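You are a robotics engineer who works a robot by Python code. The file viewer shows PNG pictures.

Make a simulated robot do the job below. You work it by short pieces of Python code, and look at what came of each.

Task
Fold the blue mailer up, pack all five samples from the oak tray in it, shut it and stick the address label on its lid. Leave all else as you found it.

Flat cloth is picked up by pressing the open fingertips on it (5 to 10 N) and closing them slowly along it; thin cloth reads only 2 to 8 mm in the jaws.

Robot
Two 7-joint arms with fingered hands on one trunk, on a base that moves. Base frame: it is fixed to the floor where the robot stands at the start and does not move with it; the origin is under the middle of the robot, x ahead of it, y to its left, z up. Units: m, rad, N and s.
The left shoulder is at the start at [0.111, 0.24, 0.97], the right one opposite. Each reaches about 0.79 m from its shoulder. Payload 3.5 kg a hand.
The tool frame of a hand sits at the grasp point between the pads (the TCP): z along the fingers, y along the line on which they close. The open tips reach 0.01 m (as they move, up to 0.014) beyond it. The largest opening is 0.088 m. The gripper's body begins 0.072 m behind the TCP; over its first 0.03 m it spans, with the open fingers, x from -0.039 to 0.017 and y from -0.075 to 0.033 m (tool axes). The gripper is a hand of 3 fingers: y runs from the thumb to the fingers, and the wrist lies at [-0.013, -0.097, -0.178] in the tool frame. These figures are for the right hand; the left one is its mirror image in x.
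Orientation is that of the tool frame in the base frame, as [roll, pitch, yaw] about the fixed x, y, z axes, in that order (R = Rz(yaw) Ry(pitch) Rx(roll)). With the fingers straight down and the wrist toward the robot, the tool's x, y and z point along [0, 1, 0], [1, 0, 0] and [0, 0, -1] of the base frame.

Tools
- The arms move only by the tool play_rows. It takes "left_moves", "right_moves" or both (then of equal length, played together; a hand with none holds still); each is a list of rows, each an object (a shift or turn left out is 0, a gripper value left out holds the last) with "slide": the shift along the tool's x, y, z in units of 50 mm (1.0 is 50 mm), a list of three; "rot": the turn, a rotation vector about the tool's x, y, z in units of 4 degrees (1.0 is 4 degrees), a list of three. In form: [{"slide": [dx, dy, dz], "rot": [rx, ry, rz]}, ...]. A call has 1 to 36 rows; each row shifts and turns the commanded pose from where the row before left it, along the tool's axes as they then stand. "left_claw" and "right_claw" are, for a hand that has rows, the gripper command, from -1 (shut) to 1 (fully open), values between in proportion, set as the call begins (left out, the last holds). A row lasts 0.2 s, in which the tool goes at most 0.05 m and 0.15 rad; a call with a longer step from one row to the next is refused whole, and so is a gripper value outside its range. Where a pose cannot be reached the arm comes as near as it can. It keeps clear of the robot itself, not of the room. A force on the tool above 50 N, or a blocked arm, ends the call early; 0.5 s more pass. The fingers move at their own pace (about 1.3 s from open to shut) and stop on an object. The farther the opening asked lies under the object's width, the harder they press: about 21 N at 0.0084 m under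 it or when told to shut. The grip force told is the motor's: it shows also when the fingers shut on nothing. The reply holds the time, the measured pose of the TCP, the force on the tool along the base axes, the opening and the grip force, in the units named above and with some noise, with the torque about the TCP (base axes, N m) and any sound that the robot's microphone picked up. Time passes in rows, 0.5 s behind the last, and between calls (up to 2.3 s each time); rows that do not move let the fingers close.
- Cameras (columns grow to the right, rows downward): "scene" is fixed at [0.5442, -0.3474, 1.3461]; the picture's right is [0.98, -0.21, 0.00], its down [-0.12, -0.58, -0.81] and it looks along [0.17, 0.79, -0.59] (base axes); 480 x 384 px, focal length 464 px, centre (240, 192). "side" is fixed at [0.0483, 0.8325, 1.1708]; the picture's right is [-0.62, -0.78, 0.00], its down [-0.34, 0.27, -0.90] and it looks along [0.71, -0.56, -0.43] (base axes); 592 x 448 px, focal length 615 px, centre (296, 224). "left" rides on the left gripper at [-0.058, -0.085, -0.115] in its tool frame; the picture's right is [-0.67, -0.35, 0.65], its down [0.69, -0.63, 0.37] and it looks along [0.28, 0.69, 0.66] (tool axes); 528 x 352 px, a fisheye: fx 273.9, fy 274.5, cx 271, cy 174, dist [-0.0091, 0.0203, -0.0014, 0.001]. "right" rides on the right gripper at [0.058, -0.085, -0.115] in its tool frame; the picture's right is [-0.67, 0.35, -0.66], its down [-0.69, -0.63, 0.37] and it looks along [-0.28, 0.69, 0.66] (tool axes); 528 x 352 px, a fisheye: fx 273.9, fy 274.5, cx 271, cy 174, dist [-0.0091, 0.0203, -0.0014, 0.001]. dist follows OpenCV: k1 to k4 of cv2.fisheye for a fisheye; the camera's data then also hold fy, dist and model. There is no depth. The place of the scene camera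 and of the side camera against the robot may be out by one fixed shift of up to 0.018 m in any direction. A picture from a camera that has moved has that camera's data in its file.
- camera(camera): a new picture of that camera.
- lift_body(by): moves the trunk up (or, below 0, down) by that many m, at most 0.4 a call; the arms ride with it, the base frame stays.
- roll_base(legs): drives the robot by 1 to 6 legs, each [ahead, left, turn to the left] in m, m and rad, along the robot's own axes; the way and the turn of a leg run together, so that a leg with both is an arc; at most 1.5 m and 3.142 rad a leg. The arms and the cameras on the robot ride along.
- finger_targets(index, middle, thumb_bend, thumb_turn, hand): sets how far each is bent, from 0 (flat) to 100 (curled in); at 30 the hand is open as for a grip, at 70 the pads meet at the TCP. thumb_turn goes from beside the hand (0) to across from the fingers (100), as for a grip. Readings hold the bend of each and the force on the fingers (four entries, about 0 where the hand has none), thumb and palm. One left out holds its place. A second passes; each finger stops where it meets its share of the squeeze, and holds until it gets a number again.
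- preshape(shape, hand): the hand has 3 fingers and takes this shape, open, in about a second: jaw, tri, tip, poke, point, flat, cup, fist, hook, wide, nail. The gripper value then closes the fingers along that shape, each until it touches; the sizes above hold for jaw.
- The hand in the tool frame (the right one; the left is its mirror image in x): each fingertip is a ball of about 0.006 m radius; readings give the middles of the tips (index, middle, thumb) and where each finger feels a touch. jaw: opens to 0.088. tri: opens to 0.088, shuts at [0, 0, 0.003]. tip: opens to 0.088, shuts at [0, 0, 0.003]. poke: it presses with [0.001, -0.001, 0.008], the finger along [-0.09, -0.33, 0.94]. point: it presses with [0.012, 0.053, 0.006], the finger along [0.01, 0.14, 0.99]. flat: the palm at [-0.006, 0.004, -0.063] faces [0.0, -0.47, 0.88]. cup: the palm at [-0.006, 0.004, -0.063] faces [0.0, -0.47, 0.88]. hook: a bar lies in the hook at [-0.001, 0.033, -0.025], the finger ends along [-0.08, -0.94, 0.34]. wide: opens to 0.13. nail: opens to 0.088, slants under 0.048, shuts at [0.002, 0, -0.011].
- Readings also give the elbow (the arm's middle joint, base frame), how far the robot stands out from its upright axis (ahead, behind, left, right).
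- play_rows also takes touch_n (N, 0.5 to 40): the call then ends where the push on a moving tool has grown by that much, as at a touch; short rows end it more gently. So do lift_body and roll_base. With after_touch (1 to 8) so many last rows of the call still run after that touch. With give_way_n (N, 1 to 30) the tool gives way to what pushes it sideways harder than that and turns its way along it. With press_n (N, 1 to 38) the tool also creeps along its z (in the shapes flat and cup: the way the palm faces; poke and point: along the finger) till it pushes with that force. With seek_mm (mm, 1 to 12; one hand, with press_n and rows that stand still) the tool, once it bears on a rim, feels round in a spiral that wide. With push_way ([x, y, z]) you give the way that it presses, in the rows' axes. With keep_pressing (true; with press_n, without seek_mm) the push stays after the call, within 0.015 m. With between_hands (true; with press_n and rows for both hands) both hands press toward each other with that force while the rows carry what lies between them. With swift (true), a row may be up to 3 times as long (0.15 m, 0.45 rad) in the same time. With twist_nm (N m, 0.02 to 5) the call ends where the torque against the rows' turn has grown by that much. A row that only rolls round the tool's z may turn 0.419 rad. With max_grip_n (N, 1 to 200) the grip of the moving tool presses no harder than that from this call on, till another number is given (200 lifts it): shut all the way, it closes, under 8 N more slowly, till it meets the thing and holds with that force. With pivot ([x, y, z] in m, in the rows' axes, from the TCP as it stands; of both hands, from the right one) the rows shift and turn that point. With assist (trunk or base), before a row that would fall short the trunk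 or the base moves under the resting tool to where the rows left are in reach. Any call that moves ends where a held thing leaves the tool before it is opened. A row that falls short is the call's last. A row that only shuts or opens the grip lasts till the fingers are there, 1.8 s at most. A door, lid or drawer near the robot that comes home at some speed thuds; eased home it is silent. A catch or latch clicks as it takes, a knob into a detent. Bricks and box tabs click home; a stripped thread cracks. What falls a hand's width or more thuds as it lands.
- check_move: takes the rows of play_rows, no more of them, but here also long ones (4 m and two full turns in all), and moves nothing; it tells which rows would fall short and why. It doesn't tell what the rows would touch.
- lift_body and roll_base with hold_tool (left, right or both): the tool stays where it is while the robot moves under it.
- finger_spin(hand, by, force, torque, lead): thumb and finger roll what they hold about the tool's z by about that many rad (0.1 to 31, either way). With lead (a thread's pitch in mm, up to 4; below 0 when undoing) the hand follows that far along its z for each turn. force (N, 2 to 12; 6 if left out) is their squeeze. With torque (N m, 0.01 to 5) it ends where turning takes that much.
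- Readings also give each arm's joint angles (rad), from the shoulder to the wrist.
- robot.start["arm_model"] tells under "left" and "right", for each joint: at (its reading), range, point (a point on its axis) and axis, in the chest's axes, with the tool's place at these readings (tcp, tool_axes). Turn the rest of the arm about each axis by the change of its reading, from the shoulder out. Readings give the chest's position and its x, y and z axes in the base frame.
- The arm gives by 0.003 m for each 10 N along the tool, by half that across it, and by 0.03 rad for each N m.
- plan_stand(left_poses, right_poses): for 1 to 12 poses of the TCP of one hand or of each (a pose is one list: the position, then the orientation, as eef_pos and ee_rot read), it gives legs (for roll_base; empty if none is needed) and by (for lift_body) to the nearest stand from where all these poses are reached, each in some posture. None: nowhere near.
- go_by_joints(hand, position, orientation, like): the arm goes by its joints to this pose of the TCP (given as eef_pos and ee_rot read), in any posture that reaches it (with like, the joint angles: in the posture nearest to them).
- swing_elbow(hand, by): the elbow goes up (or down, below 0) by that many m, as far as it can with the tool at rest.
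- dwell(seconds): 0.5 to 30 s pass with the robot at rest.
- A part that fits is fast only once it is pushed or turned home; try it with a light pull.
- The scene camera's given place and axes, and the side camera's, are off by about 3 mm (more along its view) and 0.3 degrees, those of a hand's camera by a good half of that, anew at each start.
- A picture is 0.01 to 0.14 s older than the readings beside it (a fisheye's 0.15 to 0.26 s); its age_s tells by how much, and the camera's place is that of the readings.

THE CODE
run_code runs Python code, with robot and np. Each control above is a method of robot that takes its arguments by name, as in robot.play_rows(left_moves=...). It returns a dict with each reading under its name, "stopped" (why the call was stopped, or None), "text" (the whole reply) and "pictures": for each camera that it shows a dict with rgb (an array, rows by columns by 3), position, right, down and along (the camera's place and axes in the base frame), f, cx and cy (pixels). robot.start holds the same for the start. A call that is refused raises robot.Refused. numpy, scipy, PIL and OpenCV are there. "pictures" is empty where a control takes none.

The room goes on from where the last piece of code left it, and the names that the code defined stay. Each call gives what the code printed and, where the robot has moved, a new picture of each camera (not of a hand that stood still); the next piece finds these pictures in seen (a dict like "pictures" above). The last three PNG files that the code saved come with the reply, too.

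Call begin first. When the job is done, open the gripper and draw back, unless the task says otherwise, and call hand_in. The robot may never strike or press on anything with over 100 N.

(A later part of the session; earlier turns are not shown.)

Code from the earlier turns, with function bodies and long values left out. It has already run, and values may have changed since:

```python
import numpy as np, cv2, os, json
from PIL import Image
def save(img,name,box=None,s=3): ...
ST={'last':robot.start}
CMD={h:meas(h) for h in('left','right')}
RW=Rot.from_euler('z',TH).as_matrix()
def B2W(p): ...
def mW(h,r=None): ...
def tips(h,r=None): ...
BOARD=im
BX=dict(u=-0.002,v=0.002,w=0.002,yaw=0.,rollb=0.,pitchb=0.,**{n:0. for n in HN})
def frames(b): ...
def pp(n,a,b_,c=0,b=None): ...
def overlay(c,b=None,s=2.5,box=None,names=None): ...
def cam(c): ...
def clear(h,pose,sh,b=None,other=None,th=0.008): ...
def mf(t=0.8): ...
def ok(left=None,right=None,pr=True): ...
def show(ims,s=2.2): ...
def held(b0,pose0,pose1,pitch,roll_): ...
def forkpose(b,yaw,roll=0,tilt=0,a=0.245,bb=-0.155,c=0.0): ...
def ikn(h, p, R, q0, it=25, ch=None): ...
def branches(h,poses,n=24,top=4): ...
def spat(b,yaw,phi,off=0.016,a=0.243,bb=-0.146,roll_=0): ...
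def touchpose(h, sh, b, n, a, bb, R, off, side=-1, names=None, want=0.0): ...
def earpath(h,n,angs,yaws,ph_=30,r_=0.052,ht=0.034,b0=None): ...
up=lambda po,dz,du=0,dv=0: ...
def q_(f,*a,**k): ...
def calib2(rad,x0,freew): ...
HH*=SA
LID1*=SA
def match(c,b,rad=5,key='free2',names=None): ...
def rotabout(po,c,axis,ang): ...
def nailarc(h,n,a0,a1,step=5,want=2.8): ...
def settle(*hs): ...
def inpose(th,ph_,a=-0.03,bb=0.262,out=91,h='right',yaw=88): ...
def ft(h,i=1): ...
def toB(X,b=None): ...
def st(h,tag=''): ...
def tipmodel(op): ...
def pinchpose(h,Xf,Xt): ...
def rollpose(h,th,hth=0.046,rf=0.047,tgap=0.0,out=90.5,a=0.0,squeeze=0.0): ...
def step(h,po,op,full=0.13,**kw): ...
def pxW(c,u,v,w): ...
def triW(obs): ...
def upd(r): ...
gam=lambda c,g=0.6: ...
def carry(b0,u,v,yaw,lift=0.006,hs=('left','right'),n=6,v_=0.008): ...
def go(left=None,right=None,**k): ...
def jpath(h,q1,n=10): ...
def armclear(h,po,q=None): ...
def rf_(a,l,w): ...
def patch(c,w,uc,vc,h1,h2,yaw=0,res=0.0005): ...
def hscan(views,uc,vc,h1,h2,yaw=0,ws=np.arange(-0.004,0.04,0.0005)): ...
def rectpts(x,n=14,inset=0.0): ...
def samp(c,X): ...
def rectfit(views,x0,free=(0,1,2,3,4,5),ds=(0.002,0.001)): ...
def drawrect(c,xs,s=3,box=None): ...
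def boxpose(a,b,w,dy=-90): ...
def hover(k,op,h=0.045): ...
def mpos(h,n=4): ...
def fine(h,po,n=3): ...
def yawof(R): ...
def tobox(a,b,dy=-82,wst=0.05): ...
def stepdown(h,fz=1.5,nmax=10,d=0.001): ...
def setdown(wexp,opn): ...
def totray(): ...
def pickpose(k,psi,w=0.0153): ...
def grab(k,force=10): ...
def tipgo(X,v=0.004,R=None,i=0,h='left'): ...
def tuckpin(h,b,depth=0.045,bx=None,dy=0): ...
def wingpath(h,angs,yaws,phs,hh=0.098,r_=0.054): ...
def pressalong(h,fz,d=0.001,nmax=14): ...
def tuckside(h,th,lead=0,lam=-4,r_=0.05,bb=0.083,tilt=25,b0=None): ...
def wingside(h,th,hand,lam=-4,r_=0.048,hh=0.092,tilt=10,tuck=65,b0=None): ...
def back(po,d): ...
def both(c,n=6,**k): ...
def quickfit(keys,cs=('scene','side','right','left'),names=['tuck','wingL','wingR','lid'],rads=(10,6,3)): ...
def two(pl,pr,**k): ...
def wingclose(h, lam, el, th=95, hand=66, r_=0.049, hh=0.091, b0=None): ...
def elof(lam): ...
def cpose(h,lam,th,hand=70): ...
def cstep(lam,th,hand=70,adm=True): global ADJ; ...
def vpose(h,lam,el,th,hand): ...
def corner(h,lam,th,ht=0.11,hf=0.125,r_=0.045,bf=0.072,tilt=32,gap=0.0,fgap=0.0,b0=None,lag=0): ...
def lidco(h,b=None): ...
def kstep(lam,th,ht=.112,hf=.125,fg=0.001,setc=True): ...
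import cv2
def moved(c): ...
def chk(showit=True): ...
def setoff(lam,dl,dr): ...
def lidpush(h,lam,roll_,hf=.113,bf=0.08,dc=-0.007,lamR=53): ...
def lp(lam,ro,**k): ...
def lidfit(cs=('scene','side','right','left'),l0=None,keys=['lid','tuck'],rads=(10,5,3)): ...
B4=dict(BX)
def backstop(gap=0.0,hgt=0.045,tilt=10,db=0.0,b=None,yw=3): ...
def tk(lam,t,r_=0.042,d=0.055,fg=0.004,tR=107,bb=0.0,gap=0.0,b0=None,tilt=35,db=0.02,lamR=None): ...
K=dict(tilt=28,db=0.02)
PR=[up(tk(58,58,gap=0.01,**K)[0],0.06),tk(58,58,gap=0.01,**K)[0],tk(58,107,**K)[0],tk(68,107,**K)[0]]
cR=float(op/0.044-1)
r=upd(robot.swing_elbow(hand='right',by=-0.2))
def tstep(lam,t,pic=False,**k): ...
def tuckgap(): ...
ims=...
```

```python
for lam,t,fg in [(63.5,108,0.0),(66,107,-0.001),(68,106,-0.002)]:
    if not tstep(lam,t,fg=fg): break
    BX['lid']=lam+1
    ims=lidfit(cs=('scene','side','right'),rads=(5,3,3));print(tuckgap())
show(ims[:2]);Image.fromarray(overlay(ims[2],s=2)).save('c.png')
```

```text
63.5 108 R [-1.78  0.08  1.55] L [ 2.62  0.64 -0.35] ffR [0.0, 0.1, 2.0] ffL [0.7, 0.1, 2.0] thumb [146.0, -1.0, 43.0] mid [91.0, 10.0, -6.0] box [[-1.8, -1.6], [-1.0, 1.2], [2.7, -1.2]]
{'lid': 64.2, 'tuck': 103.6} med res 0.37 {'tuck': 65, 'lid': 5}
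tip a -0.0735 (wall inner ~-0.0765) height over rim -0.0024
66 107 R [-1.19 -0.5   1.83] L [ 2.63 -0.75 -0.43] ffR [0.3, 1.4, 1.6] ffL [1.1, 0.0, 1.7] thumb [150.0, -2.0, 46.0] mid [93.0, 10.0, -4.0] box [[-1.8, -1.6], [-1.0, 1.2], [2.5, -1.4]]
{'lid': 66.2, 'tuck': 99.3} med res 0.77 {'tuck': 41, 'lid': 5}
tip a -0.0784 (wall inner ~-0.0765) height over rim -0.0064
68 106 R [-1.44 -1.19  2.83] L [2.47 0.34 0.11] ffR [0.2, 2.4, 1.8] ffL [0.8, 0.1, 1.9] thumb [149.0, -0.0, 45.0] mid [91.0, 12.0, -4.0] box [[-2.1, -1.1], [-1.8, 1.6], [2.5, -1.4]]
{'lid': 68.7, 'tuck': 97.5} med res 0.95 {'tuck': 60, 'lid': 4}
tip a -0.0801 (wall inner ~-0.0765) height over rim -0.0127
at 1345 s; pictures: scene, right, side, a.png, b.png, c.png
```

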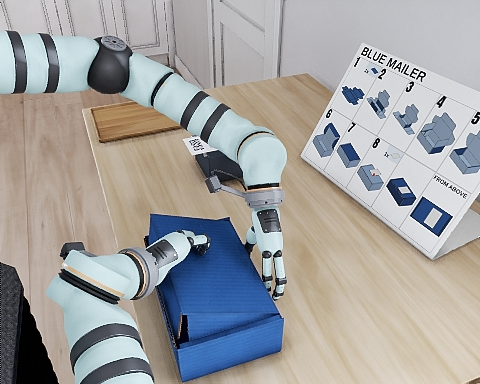

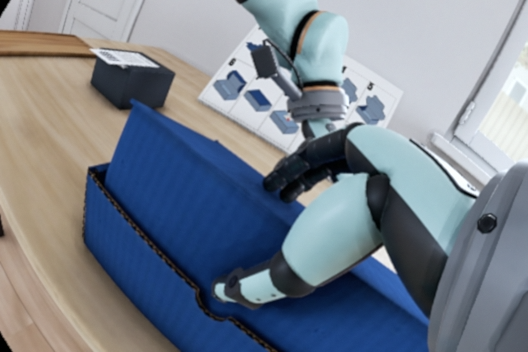

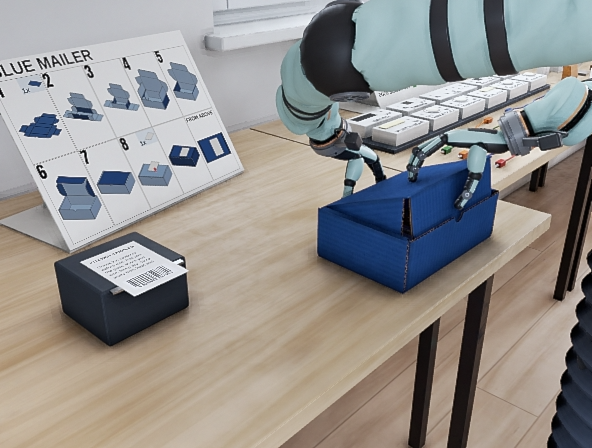

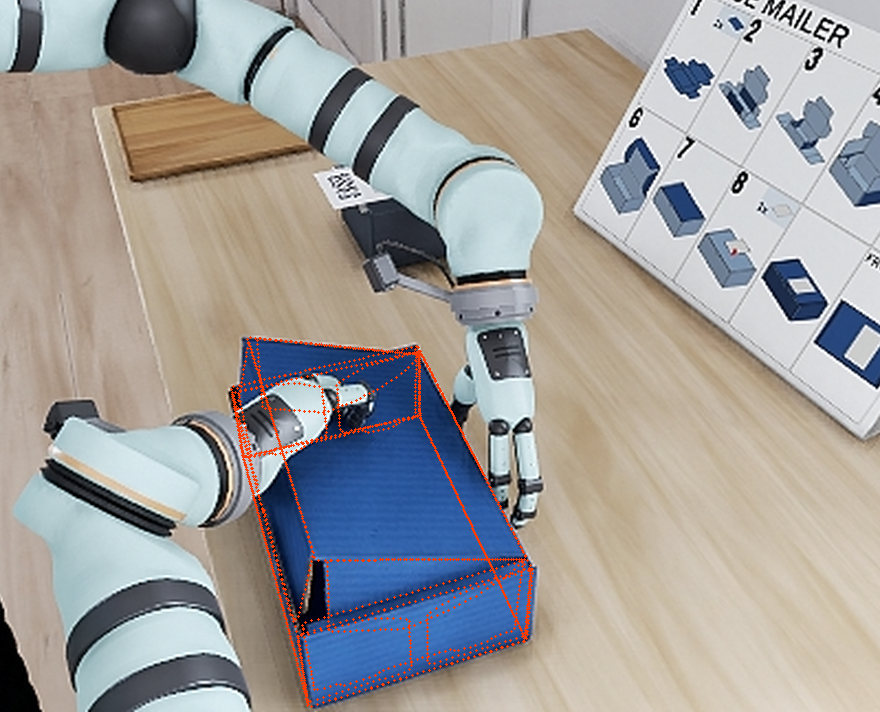

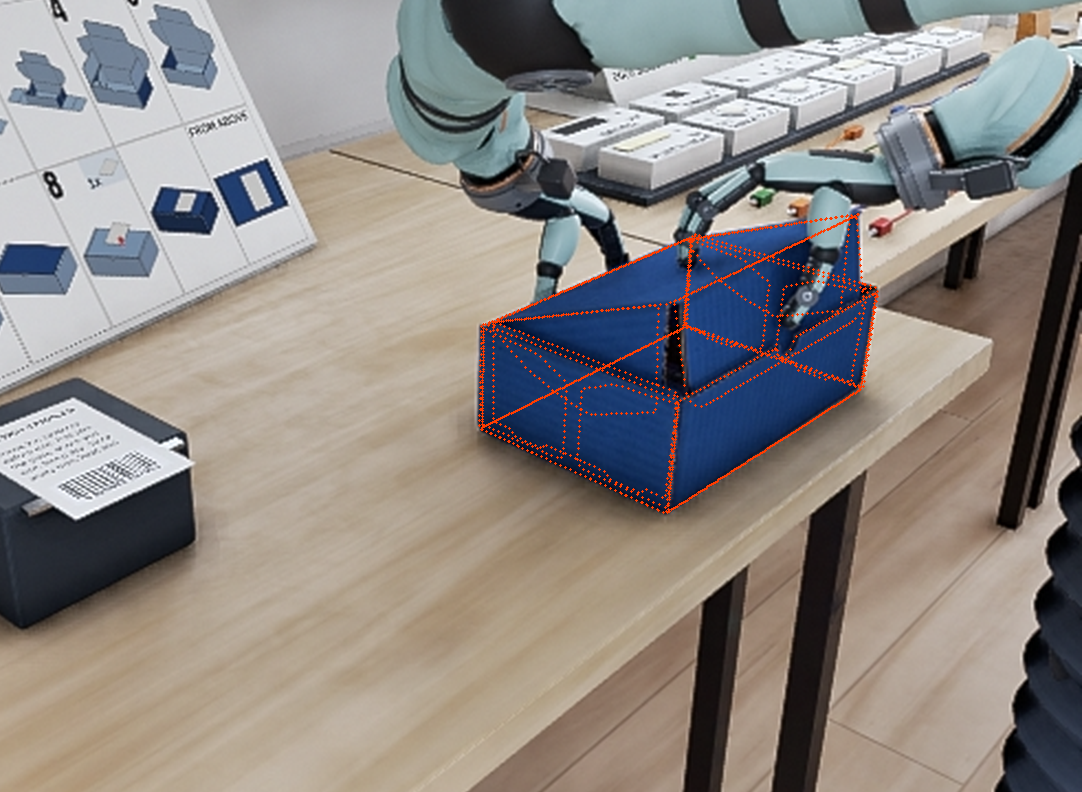

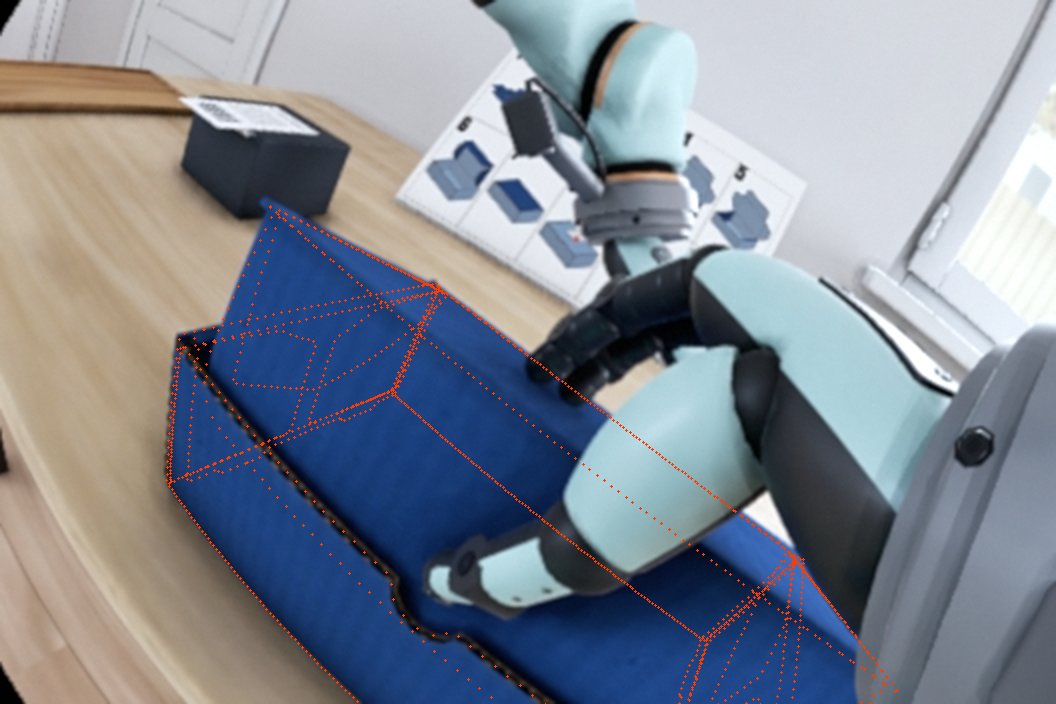

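```python
p0=(B2W(CMD['right'][0]),RW.T@CMD['right'][1]);T=tips('right');cF=(T[0]+T[1])/2;axv=frames(BX)['lid'][0][:,1]
b=dict(BX,tuck=100)
for a in (0,10,20,30,36):
    po=rotabout(p0,cF,axv,a);print(a,np.round(po[0],3),np.round(po[1][:,2],2),clear('right',po,cR,b,other=(mW('left'),'jaw')))
P1=rotabout(p0,cF,axv,30)
def lidmove(po,l0,l1):
    R0,t0=frames(dict(BX,lid=l0))['lid'];R1,t1=frames(dict(BX,lid=l1))['lid'];X=(cF-t0)@R0
    return (po[0]+(R1@X+t1-cF),po[1])
for l in (75,82,90): print(l,clear('right',lidmove(P1,69,l),cR,dict(b,lid=l,tuck=92),other=(mW('left'),'jaw')))
print(ok(right=[rotabout(p0,cF,axv,15),P1,lidmove(P1,69,90)]))
```

```text
0 [-0.039 -0.07   0.11 ] [ 0.24  0.45 -0.86] {'lid': ('middle', -1.6), 'tuck': ('thumb', -4.2)}
10 [-0.04  -0.07   0.115] [ 0.09  0.45 -0.89] {'lid': ('middle', -2.7), 'tuck': ('thumb', -0.7)}
20 [-0.04  -0.07   0.121] [-0.07  0.46 -0.89] {'lid': ('middle', -3.7), 'tuck': ('thumb', 0.6)}
30 [-0.04  -0.07   0.127] [-0.22  0.47 -0.86] {'lid': ('middle', -4.7), 'tuck': ('thumb', 3.1)}
36 [-0.039 -0.07   0.13 ] [-0.31  0.47 -0.83] {'lid': ('middle', -5.2), 'tuck': ('thumb', 5.1)}
75 {'lid': ('middle', -4.8), 'tuck': ('thumb', 5.3)}
82 {'lid': ('middle', -5.4)}
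90 {'lid': ('middle', -6.0)}
True
at 1347 s; pictures: scene, side
```

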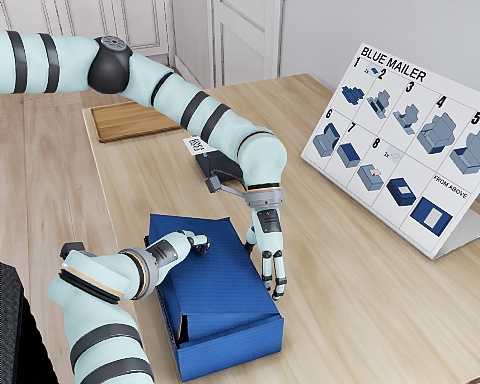

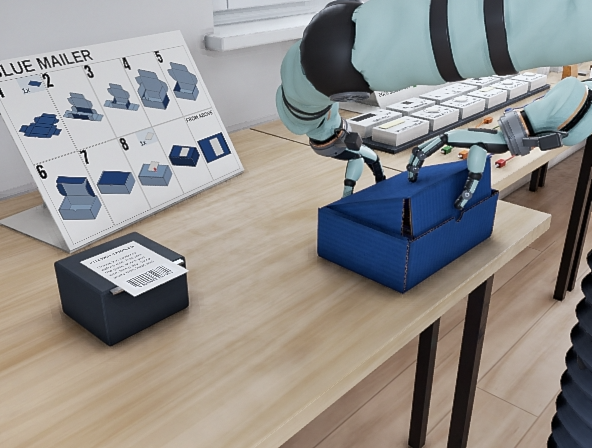

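```python
hdir=frames(dict(BX,lid=69))['lid'][0][:,0]
Pa=rotabout(p0,cF,axv,12);Pa=(Pa[0]+0.004*hdir,Pa[1])
P1=rotabout(p0,cF,axv,26);P1=(P1[0]+0.013*hdir,P1[1]);cF=cF+0.013*hdir
def fr(tag):
    f=mf(0.5);r=ST['last'];T=tips('right')
    print(tag,'R',f['right'],'L',f['left'],'ffR',[r['right_finger forces'][i] for i in(0,1,4)],'ffL',[r['left_finger forces'][i] for i in(0,1,4)],'tips',np.round(T[:2]*1000).tolist(),'box',[x[0] for x in moved(cam('side'))])
    return np.linalg.norm(f['right'])
two(None,[Pa,P1],v=0.003,w=0.04,hold=1);fr('rolled')
for l in (73,77,81):
    two(None,lidmove(P1,69,l),v=0.003,hold=1)
    if fr(l)>9: break
BX.update(lid=l+2,tuck=93)
ims=[cam(c) for c in('scene','side','right')]
show(ims[:2]);Image.fromarray(overlay(ims[2],s=2)).save('c.png')
```

```text
rolled R [2.49 0.16 1.7 ] L [ 0.14 -0.38  0.17] ffR [0.0, 2.5, 0.0] ffL [0.0, 0.1, 0.0] tips [[-17.0, -54.0, 128.0], [-17.0, -67.0, 121.0]] box [[-4.9, -1.8], [-4.0, 1.8], [0.4, -0.8]]
73 R [-0.29 -0.54  1.78] L [-0.31  0.08  0.3 ] ffR [0.0, 1.0, 0.0] ffL [0.0, 0.0, 0.1] tips [[-20.0, -55.0, 121.0], [-19.0, -67.0, 115.0]] box [[-4.9, -1.8], [-4.0, 1.8], [0.4, -0.8]]
77 R [ 0.67 -1.06  2.39] L [0.23 0.19 0.23] ffR [0.0, 2.5, 0.0] ffL [0.0, 0.0, 0.1] tips [[-22.0, -54.0, 114.0], [-21.0, -67.0, 107.0]] box [[-4.9, -1.8], [-4.0, 1.8], [0.4, -0.8]]
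81 R [ 0.57 -0.29  1.6 ] L [ 0.04 -0.17  0.3 ] ffR [0.1, 1.6, 0.1] ffL [0.0, 0.1, 0.0] tips [[-24.0, -54.0, 107.0], [-23.0, -66.0, 101.0]] box [[-4.9, -1.8], [-4.0, 1.8], [0.4, -0.8]]
at 1358 s; pictures: scene, right, left, side, a.png, b.png, c.png
```

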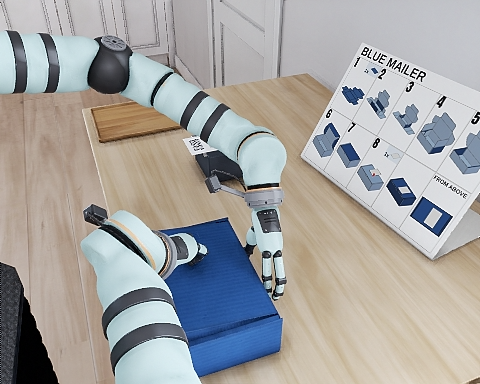

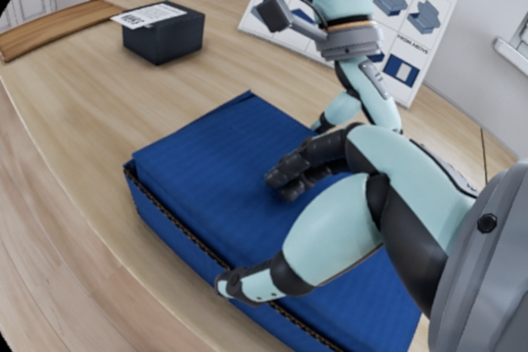

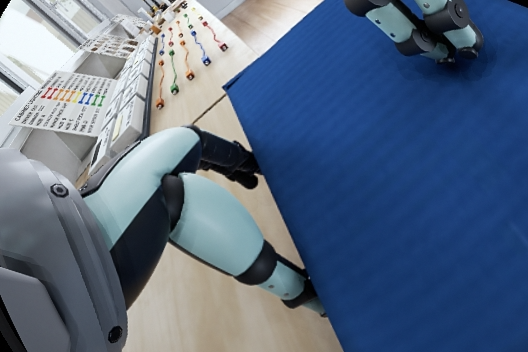

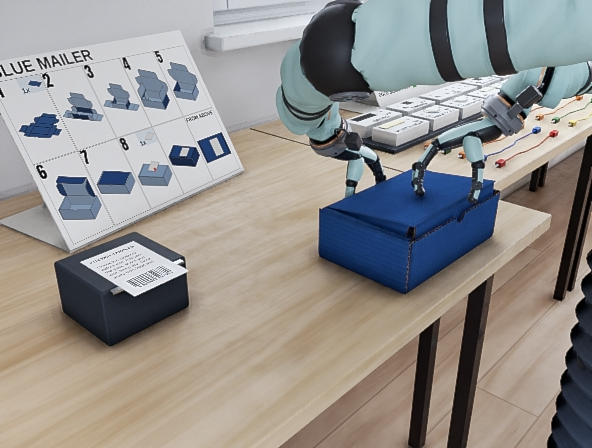

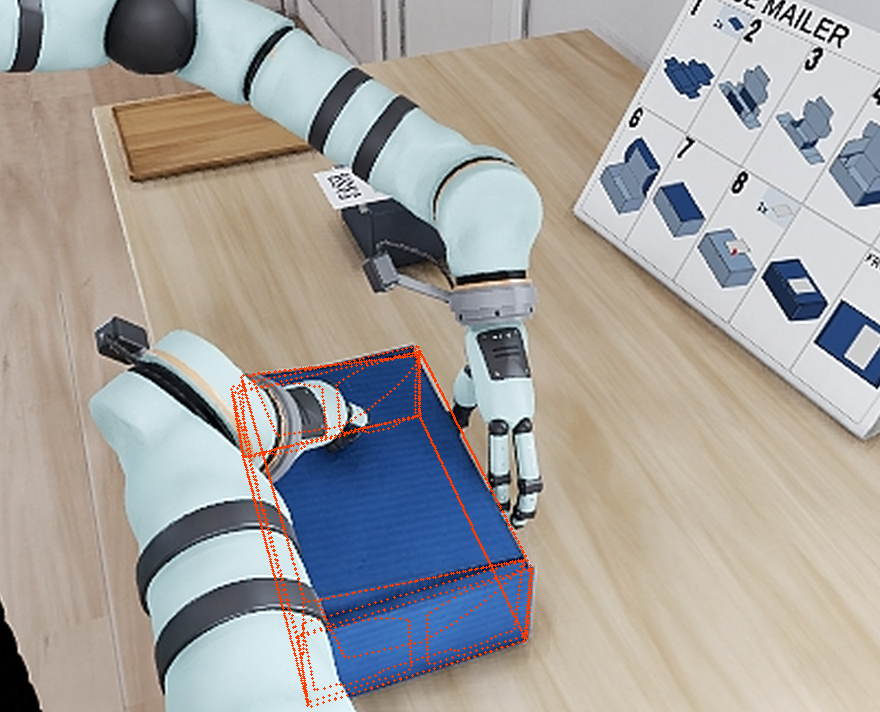

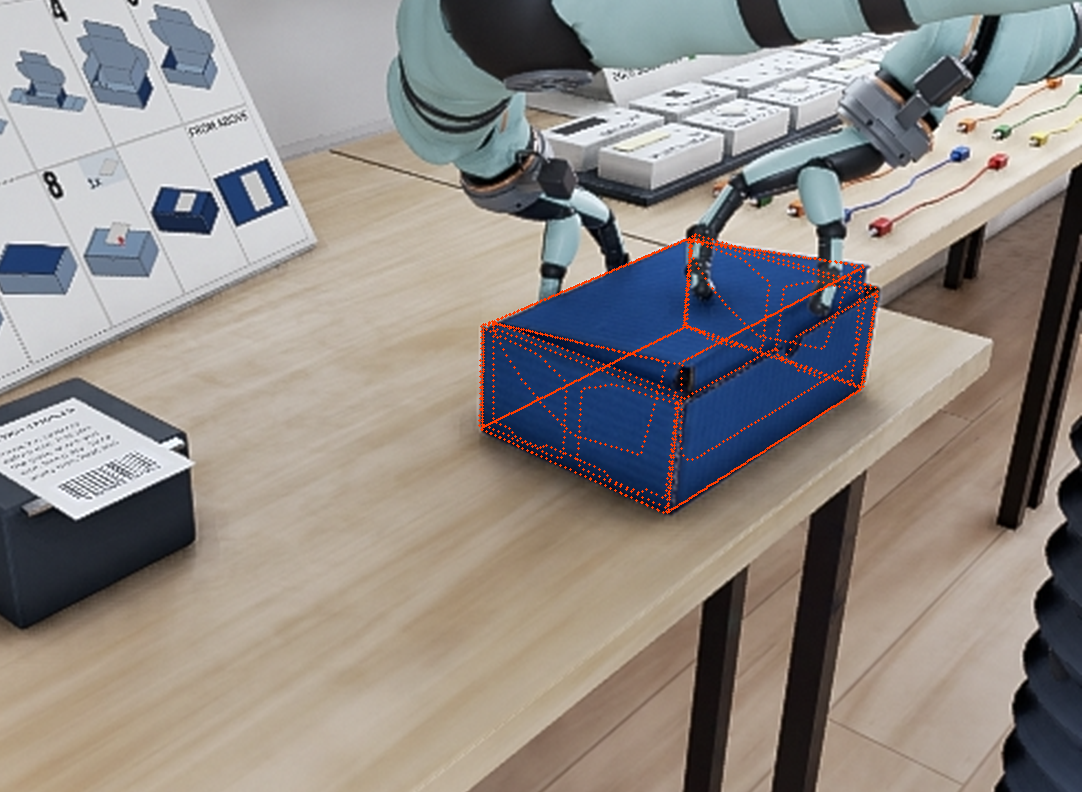

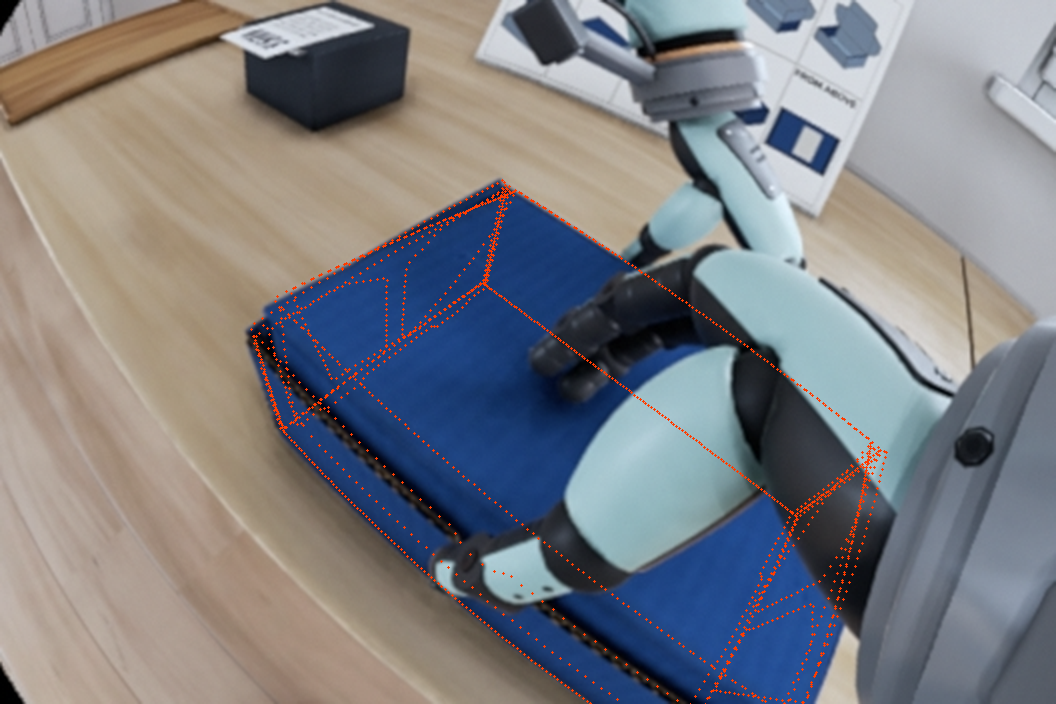

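```python
for l in (84,86.5,88,89.5,91,92,93,94):
    two(None,lidmove(P1,69,l),v=0.002,hold=1)
    if fr(l)>5.5: break
BX.update(u=-0.002,lid=90,tuck=90)
ims=[cam(c) for c in('scene','side','right','left')]
save(ims[1]['rgb'],'a.png',(300,140,520,310),5);save(ims[2]['rgb'],'b.png',(60,40,460,352),3)
```

```text
84 R [ 0.54 -0.22  1.85] L [ 0.27 -0.1  -0.02] ffR [0.1, 1.8, 0.0] ffL [0.1, 0.1, 0.0] tips [[-26.0, -56.0, 102.0], [-26.0, -68.0, 94.0]] box [[-4.9, -1.8], [-4.0, 1.8], [0.4, -0.8]]
86.5 R [-0.73 -0.02  1.62] L [ 0.01 -0.1   0.07] ffR [0.0, 0.7, 0.0] ffL [0.0, 0.1, 0.0] tips [[-26.0, -54.0, 96.0], [-23.0, -67.0, 88.0]] box [[-4.9, -1.8], [-4.0, 1.8], [0.4, -0.8]]
88 R [ 0.31 -0.91  2.08] L [-0.04  0.03 -0.07] ffR [0.0, 1.9, 0.1] ffL [0.0, 0.0, 0.0] tips [[-27.0, -55.0, 93.0], [-24.0, -67.0, 85.0]] box [[-4.9, -1.8], [-4.0, 1.8], [0.4, -0.8]]
89.5 R [-0.04  0.64  4.1 ] L [-0.19  0.07  0.07] ffR [0.0, 4.0, 0.0] ffL [0.0, 0.0, 0.0] tips [[-26.0, -54.0, 91.0], [-25.0, -66.0, 84.0]] box [[-4.9, -1.8], [-4.0, 1.8], [0.4, -0.8]]
91 R [-0.27  2.31  8.94] L [-0.19 -0.07 -0.12] ffR [0.0, 9.4, 0.0] ffL [0.0, 0.1, 0.0] tips [[-28.0, -55.0, 91.0], [-26.0, -68.0, 84.0]] box [[-4.9, -1.8], [-4.0, 1.8], [0.4, -0.8]]
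at 1365 s; pictures: scene, right, side, a.png, b.png
```

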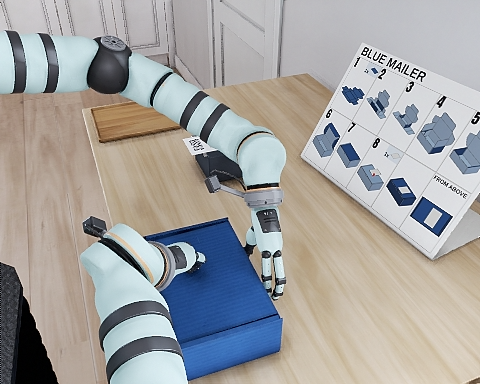

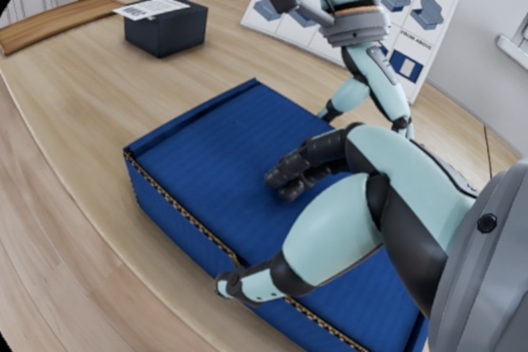

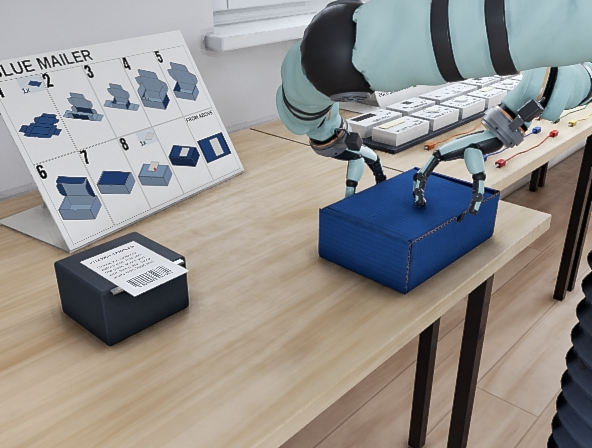

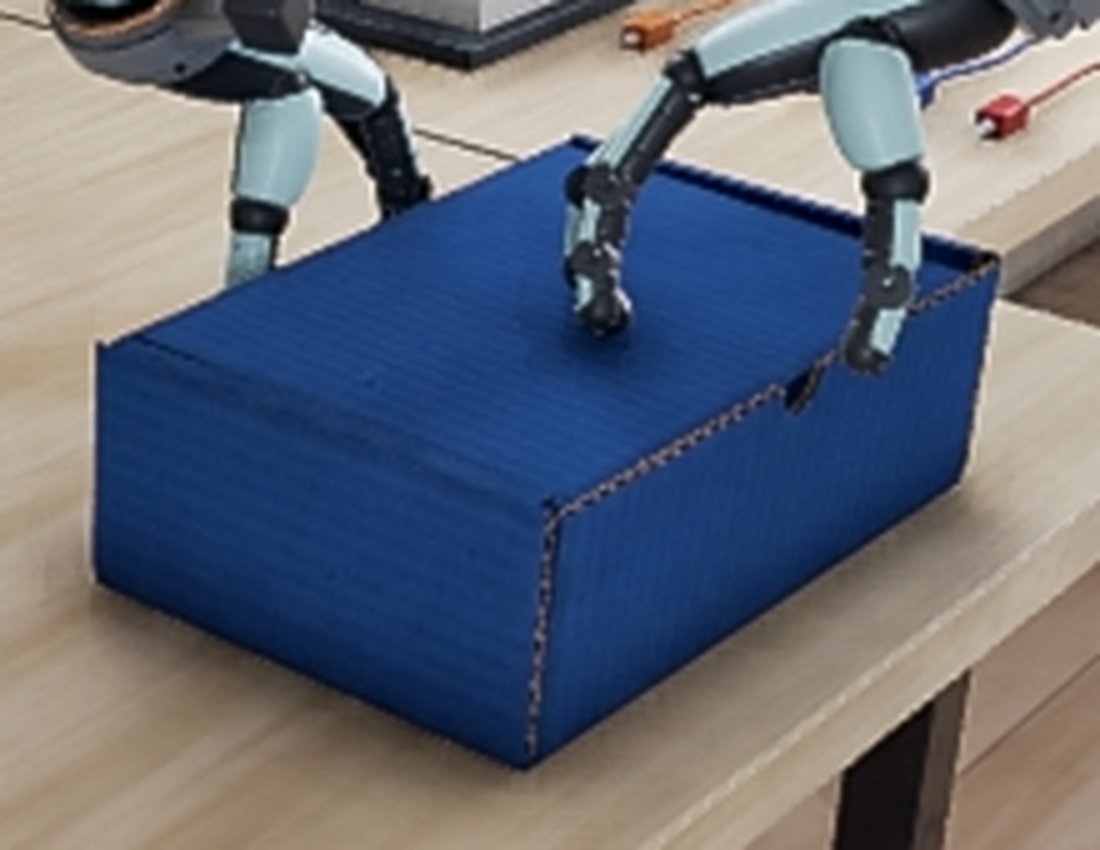

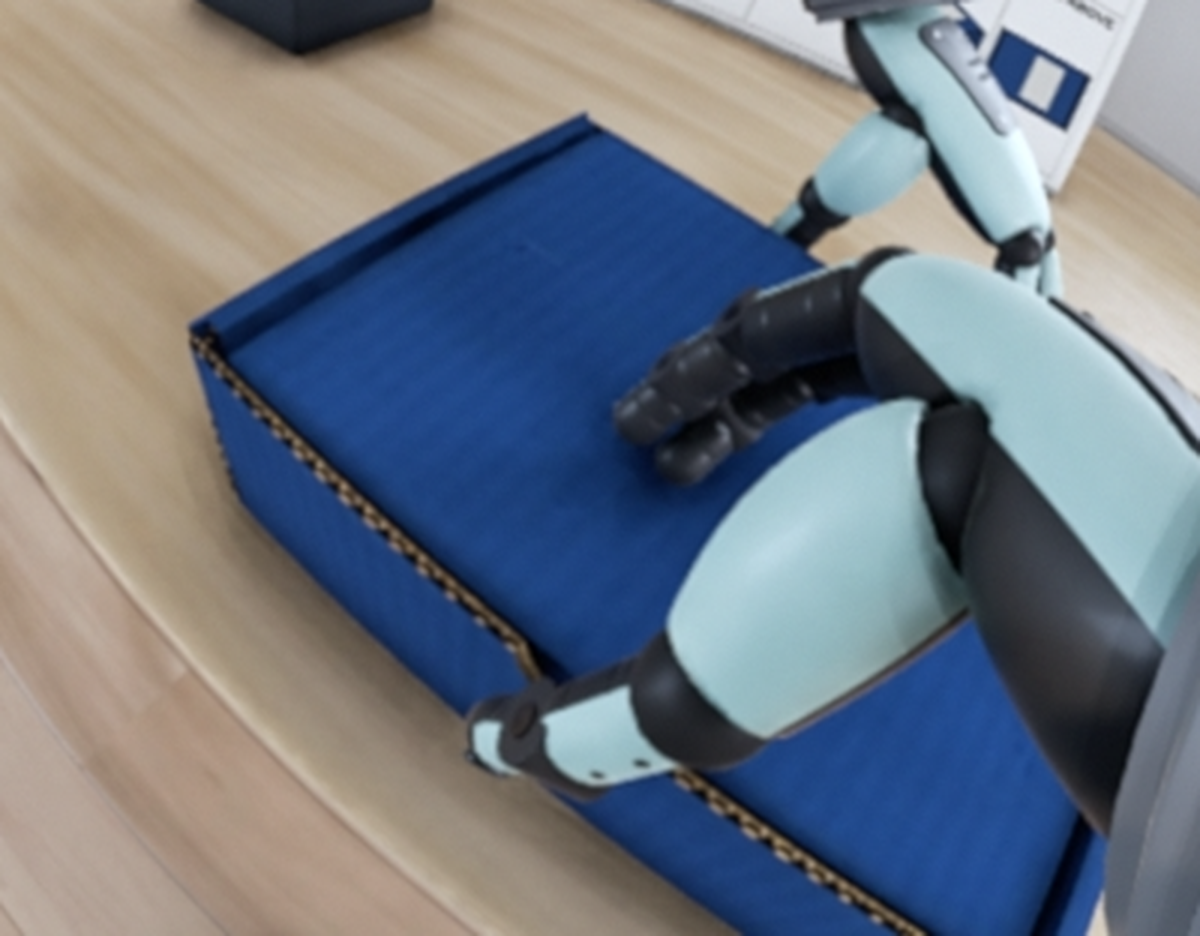

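```python
two(None,lidmove(P1,69,89.5),v=0.002,hold=1);upd(robot.dwell(seconds=3))
c0=cam('side')
po=lidmove(P1,69,89.5)
two(None,[up(po,0.012)],v=0.003);two([backstop(0.015),up(backstop(0.03),0.18)],[up(po,0.03),up(po,0.12,0,-0.1)],v=0.025)
upd(robot.dwell(seconds=2))
ims=[cam(c) for c in('scene','side','right','left')]
save(ims[1]['rgb'],'a.png',(300,140,520,310),5);save(ims[0]['rgb'],'b.png',(120,190,320,384),5)
```

```text
at 1374 s; pictures: scene, right, left, side, a.png, b.png
```

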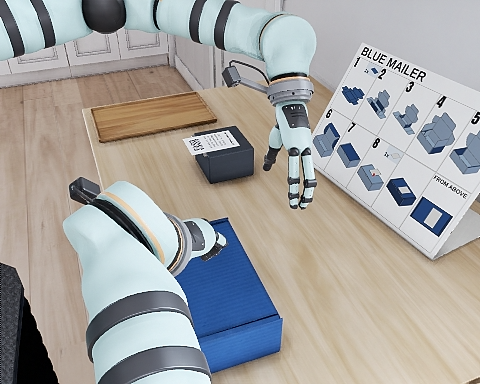

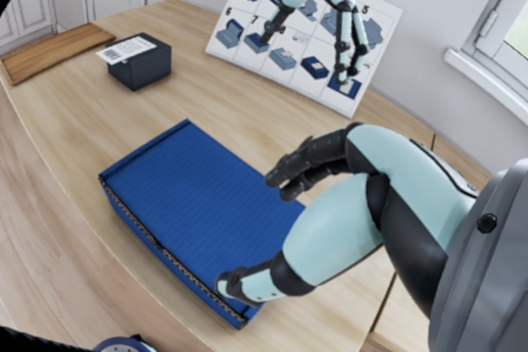

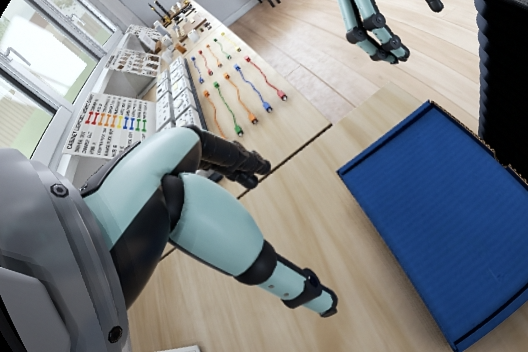

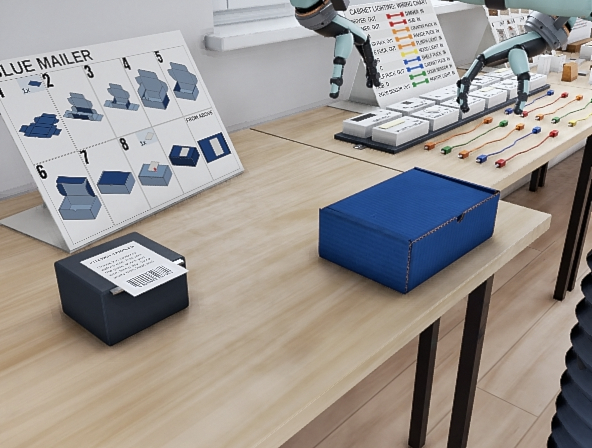

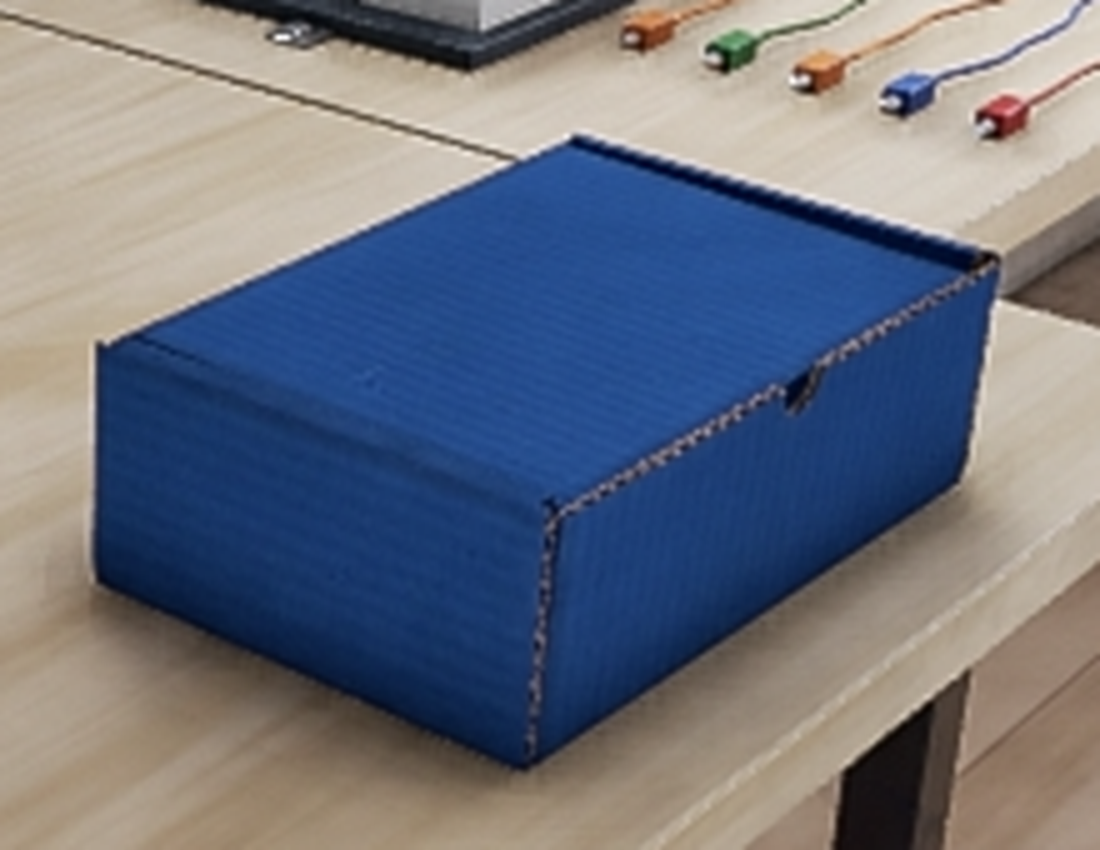

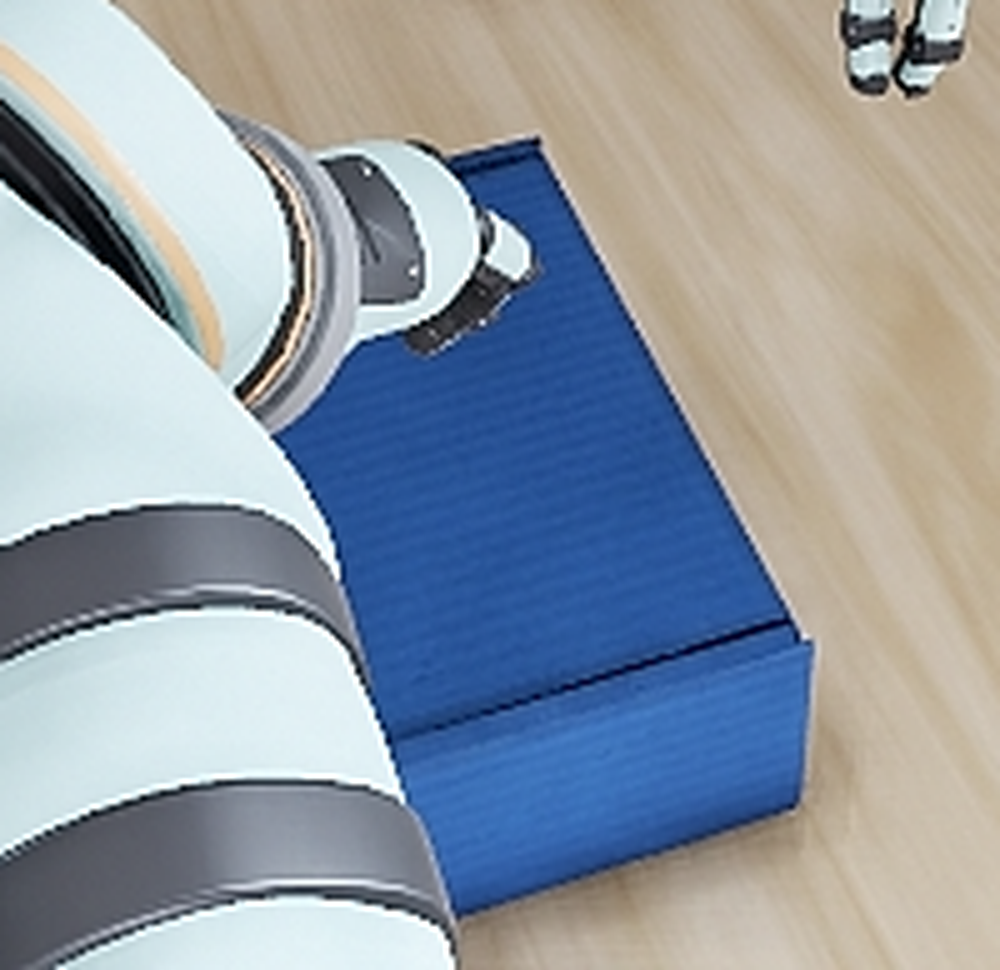

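```python
print(type(BOARD), BOARD if not isinstance(BOARD,(dict,list)) else (BOARD.keys() if isinstance(BOARD,dict) else len(BOARD)))
sc=cam('scene');rc=cam('right')
save(sc['rgb'],'a.png',(350,150,480,260),8)
try:
    b_=BOARD if isinstance(BOARD,dict) and 'rgb' in BOARD else None
    if b_: Image.fromarray(b_['rgb']).resize((1056,704)).save('b.png')
except Exception as e: print(e)
```

```text
<class 'dict'> dict_keys(['position', 'right', 'down', 'along', 'f', 'cx', 'cy', 'fy', 'dist', 'model', 'age_s', 'rgb'])
at 1374 s; pictures: a.png, b.png
```

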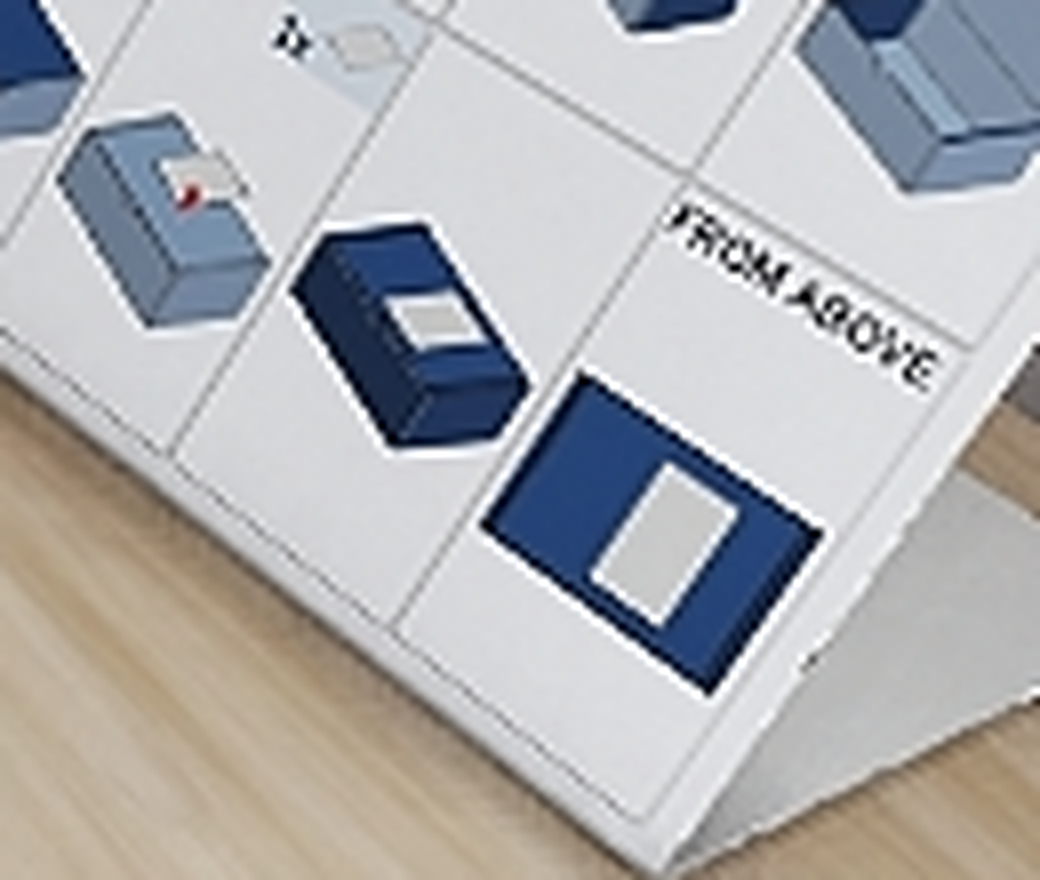

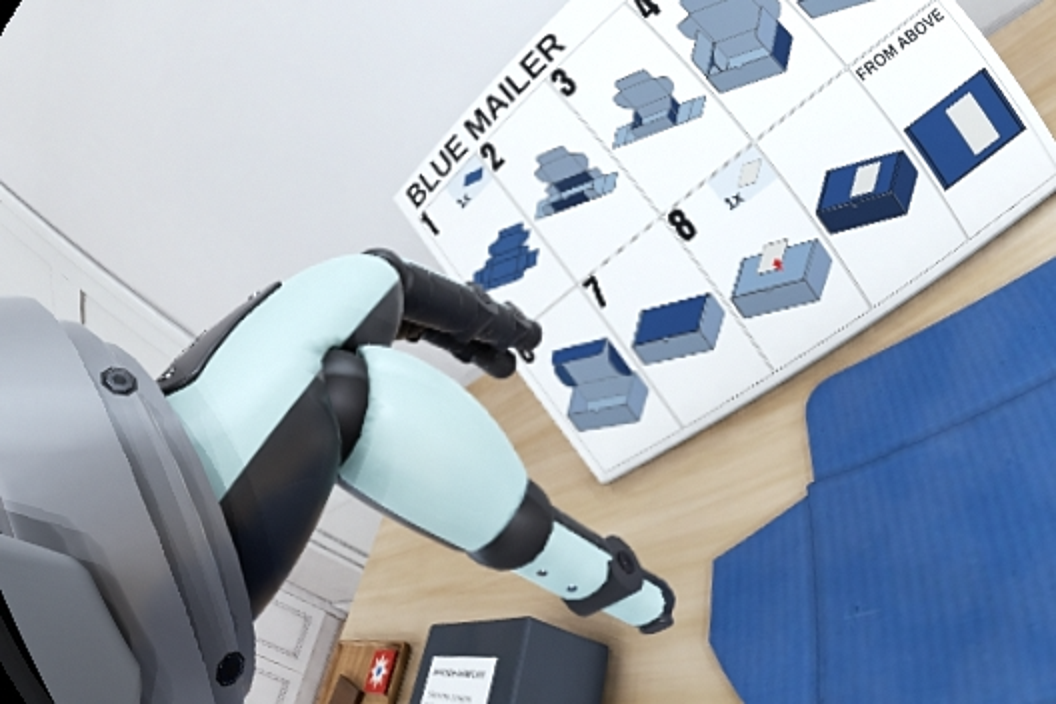

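```python
H=cv2.getPerspectiveTransform(np.float32([[580,370],[825,533],[712,697],[480,523]]),np.float32([[-.1205,.0795],[.1205,.0795],[.1205,-.0795],[-.1205,-.0795]]))
q=cv2.perspectiveTransform(np.float32([[[667,461],[738,512],[661,627],[589,575]]]),H)[0];print(np.round(q,4),q.mean(0))
side=cam('side');sc=cam('scene')
xl=rectfit([side,sc],[0.1385,0.316,0,0.115,0.076,0.0765]);print(np.round(xl,4))
Image.fromarray(drawrect(side,[xl],s=7,box=(50,220,200,320))).save('a.png')
Image.fromarray(drawrect(sc,[xl],s=10,box=(175,115,265,190))).save('b.png')
```

```text
[[-0.0147  0.0567]
 [ 0.0561  0.0547]
 [ 0.0568 -0.0584]
 [-0.016  -0.0592]] [ 0.0205 -0.0016]
[ 0.1381  0.3152 -0.0361  0.116   0.0779  0.0762]
at 1374 s; pictures: a.png, b.png
```

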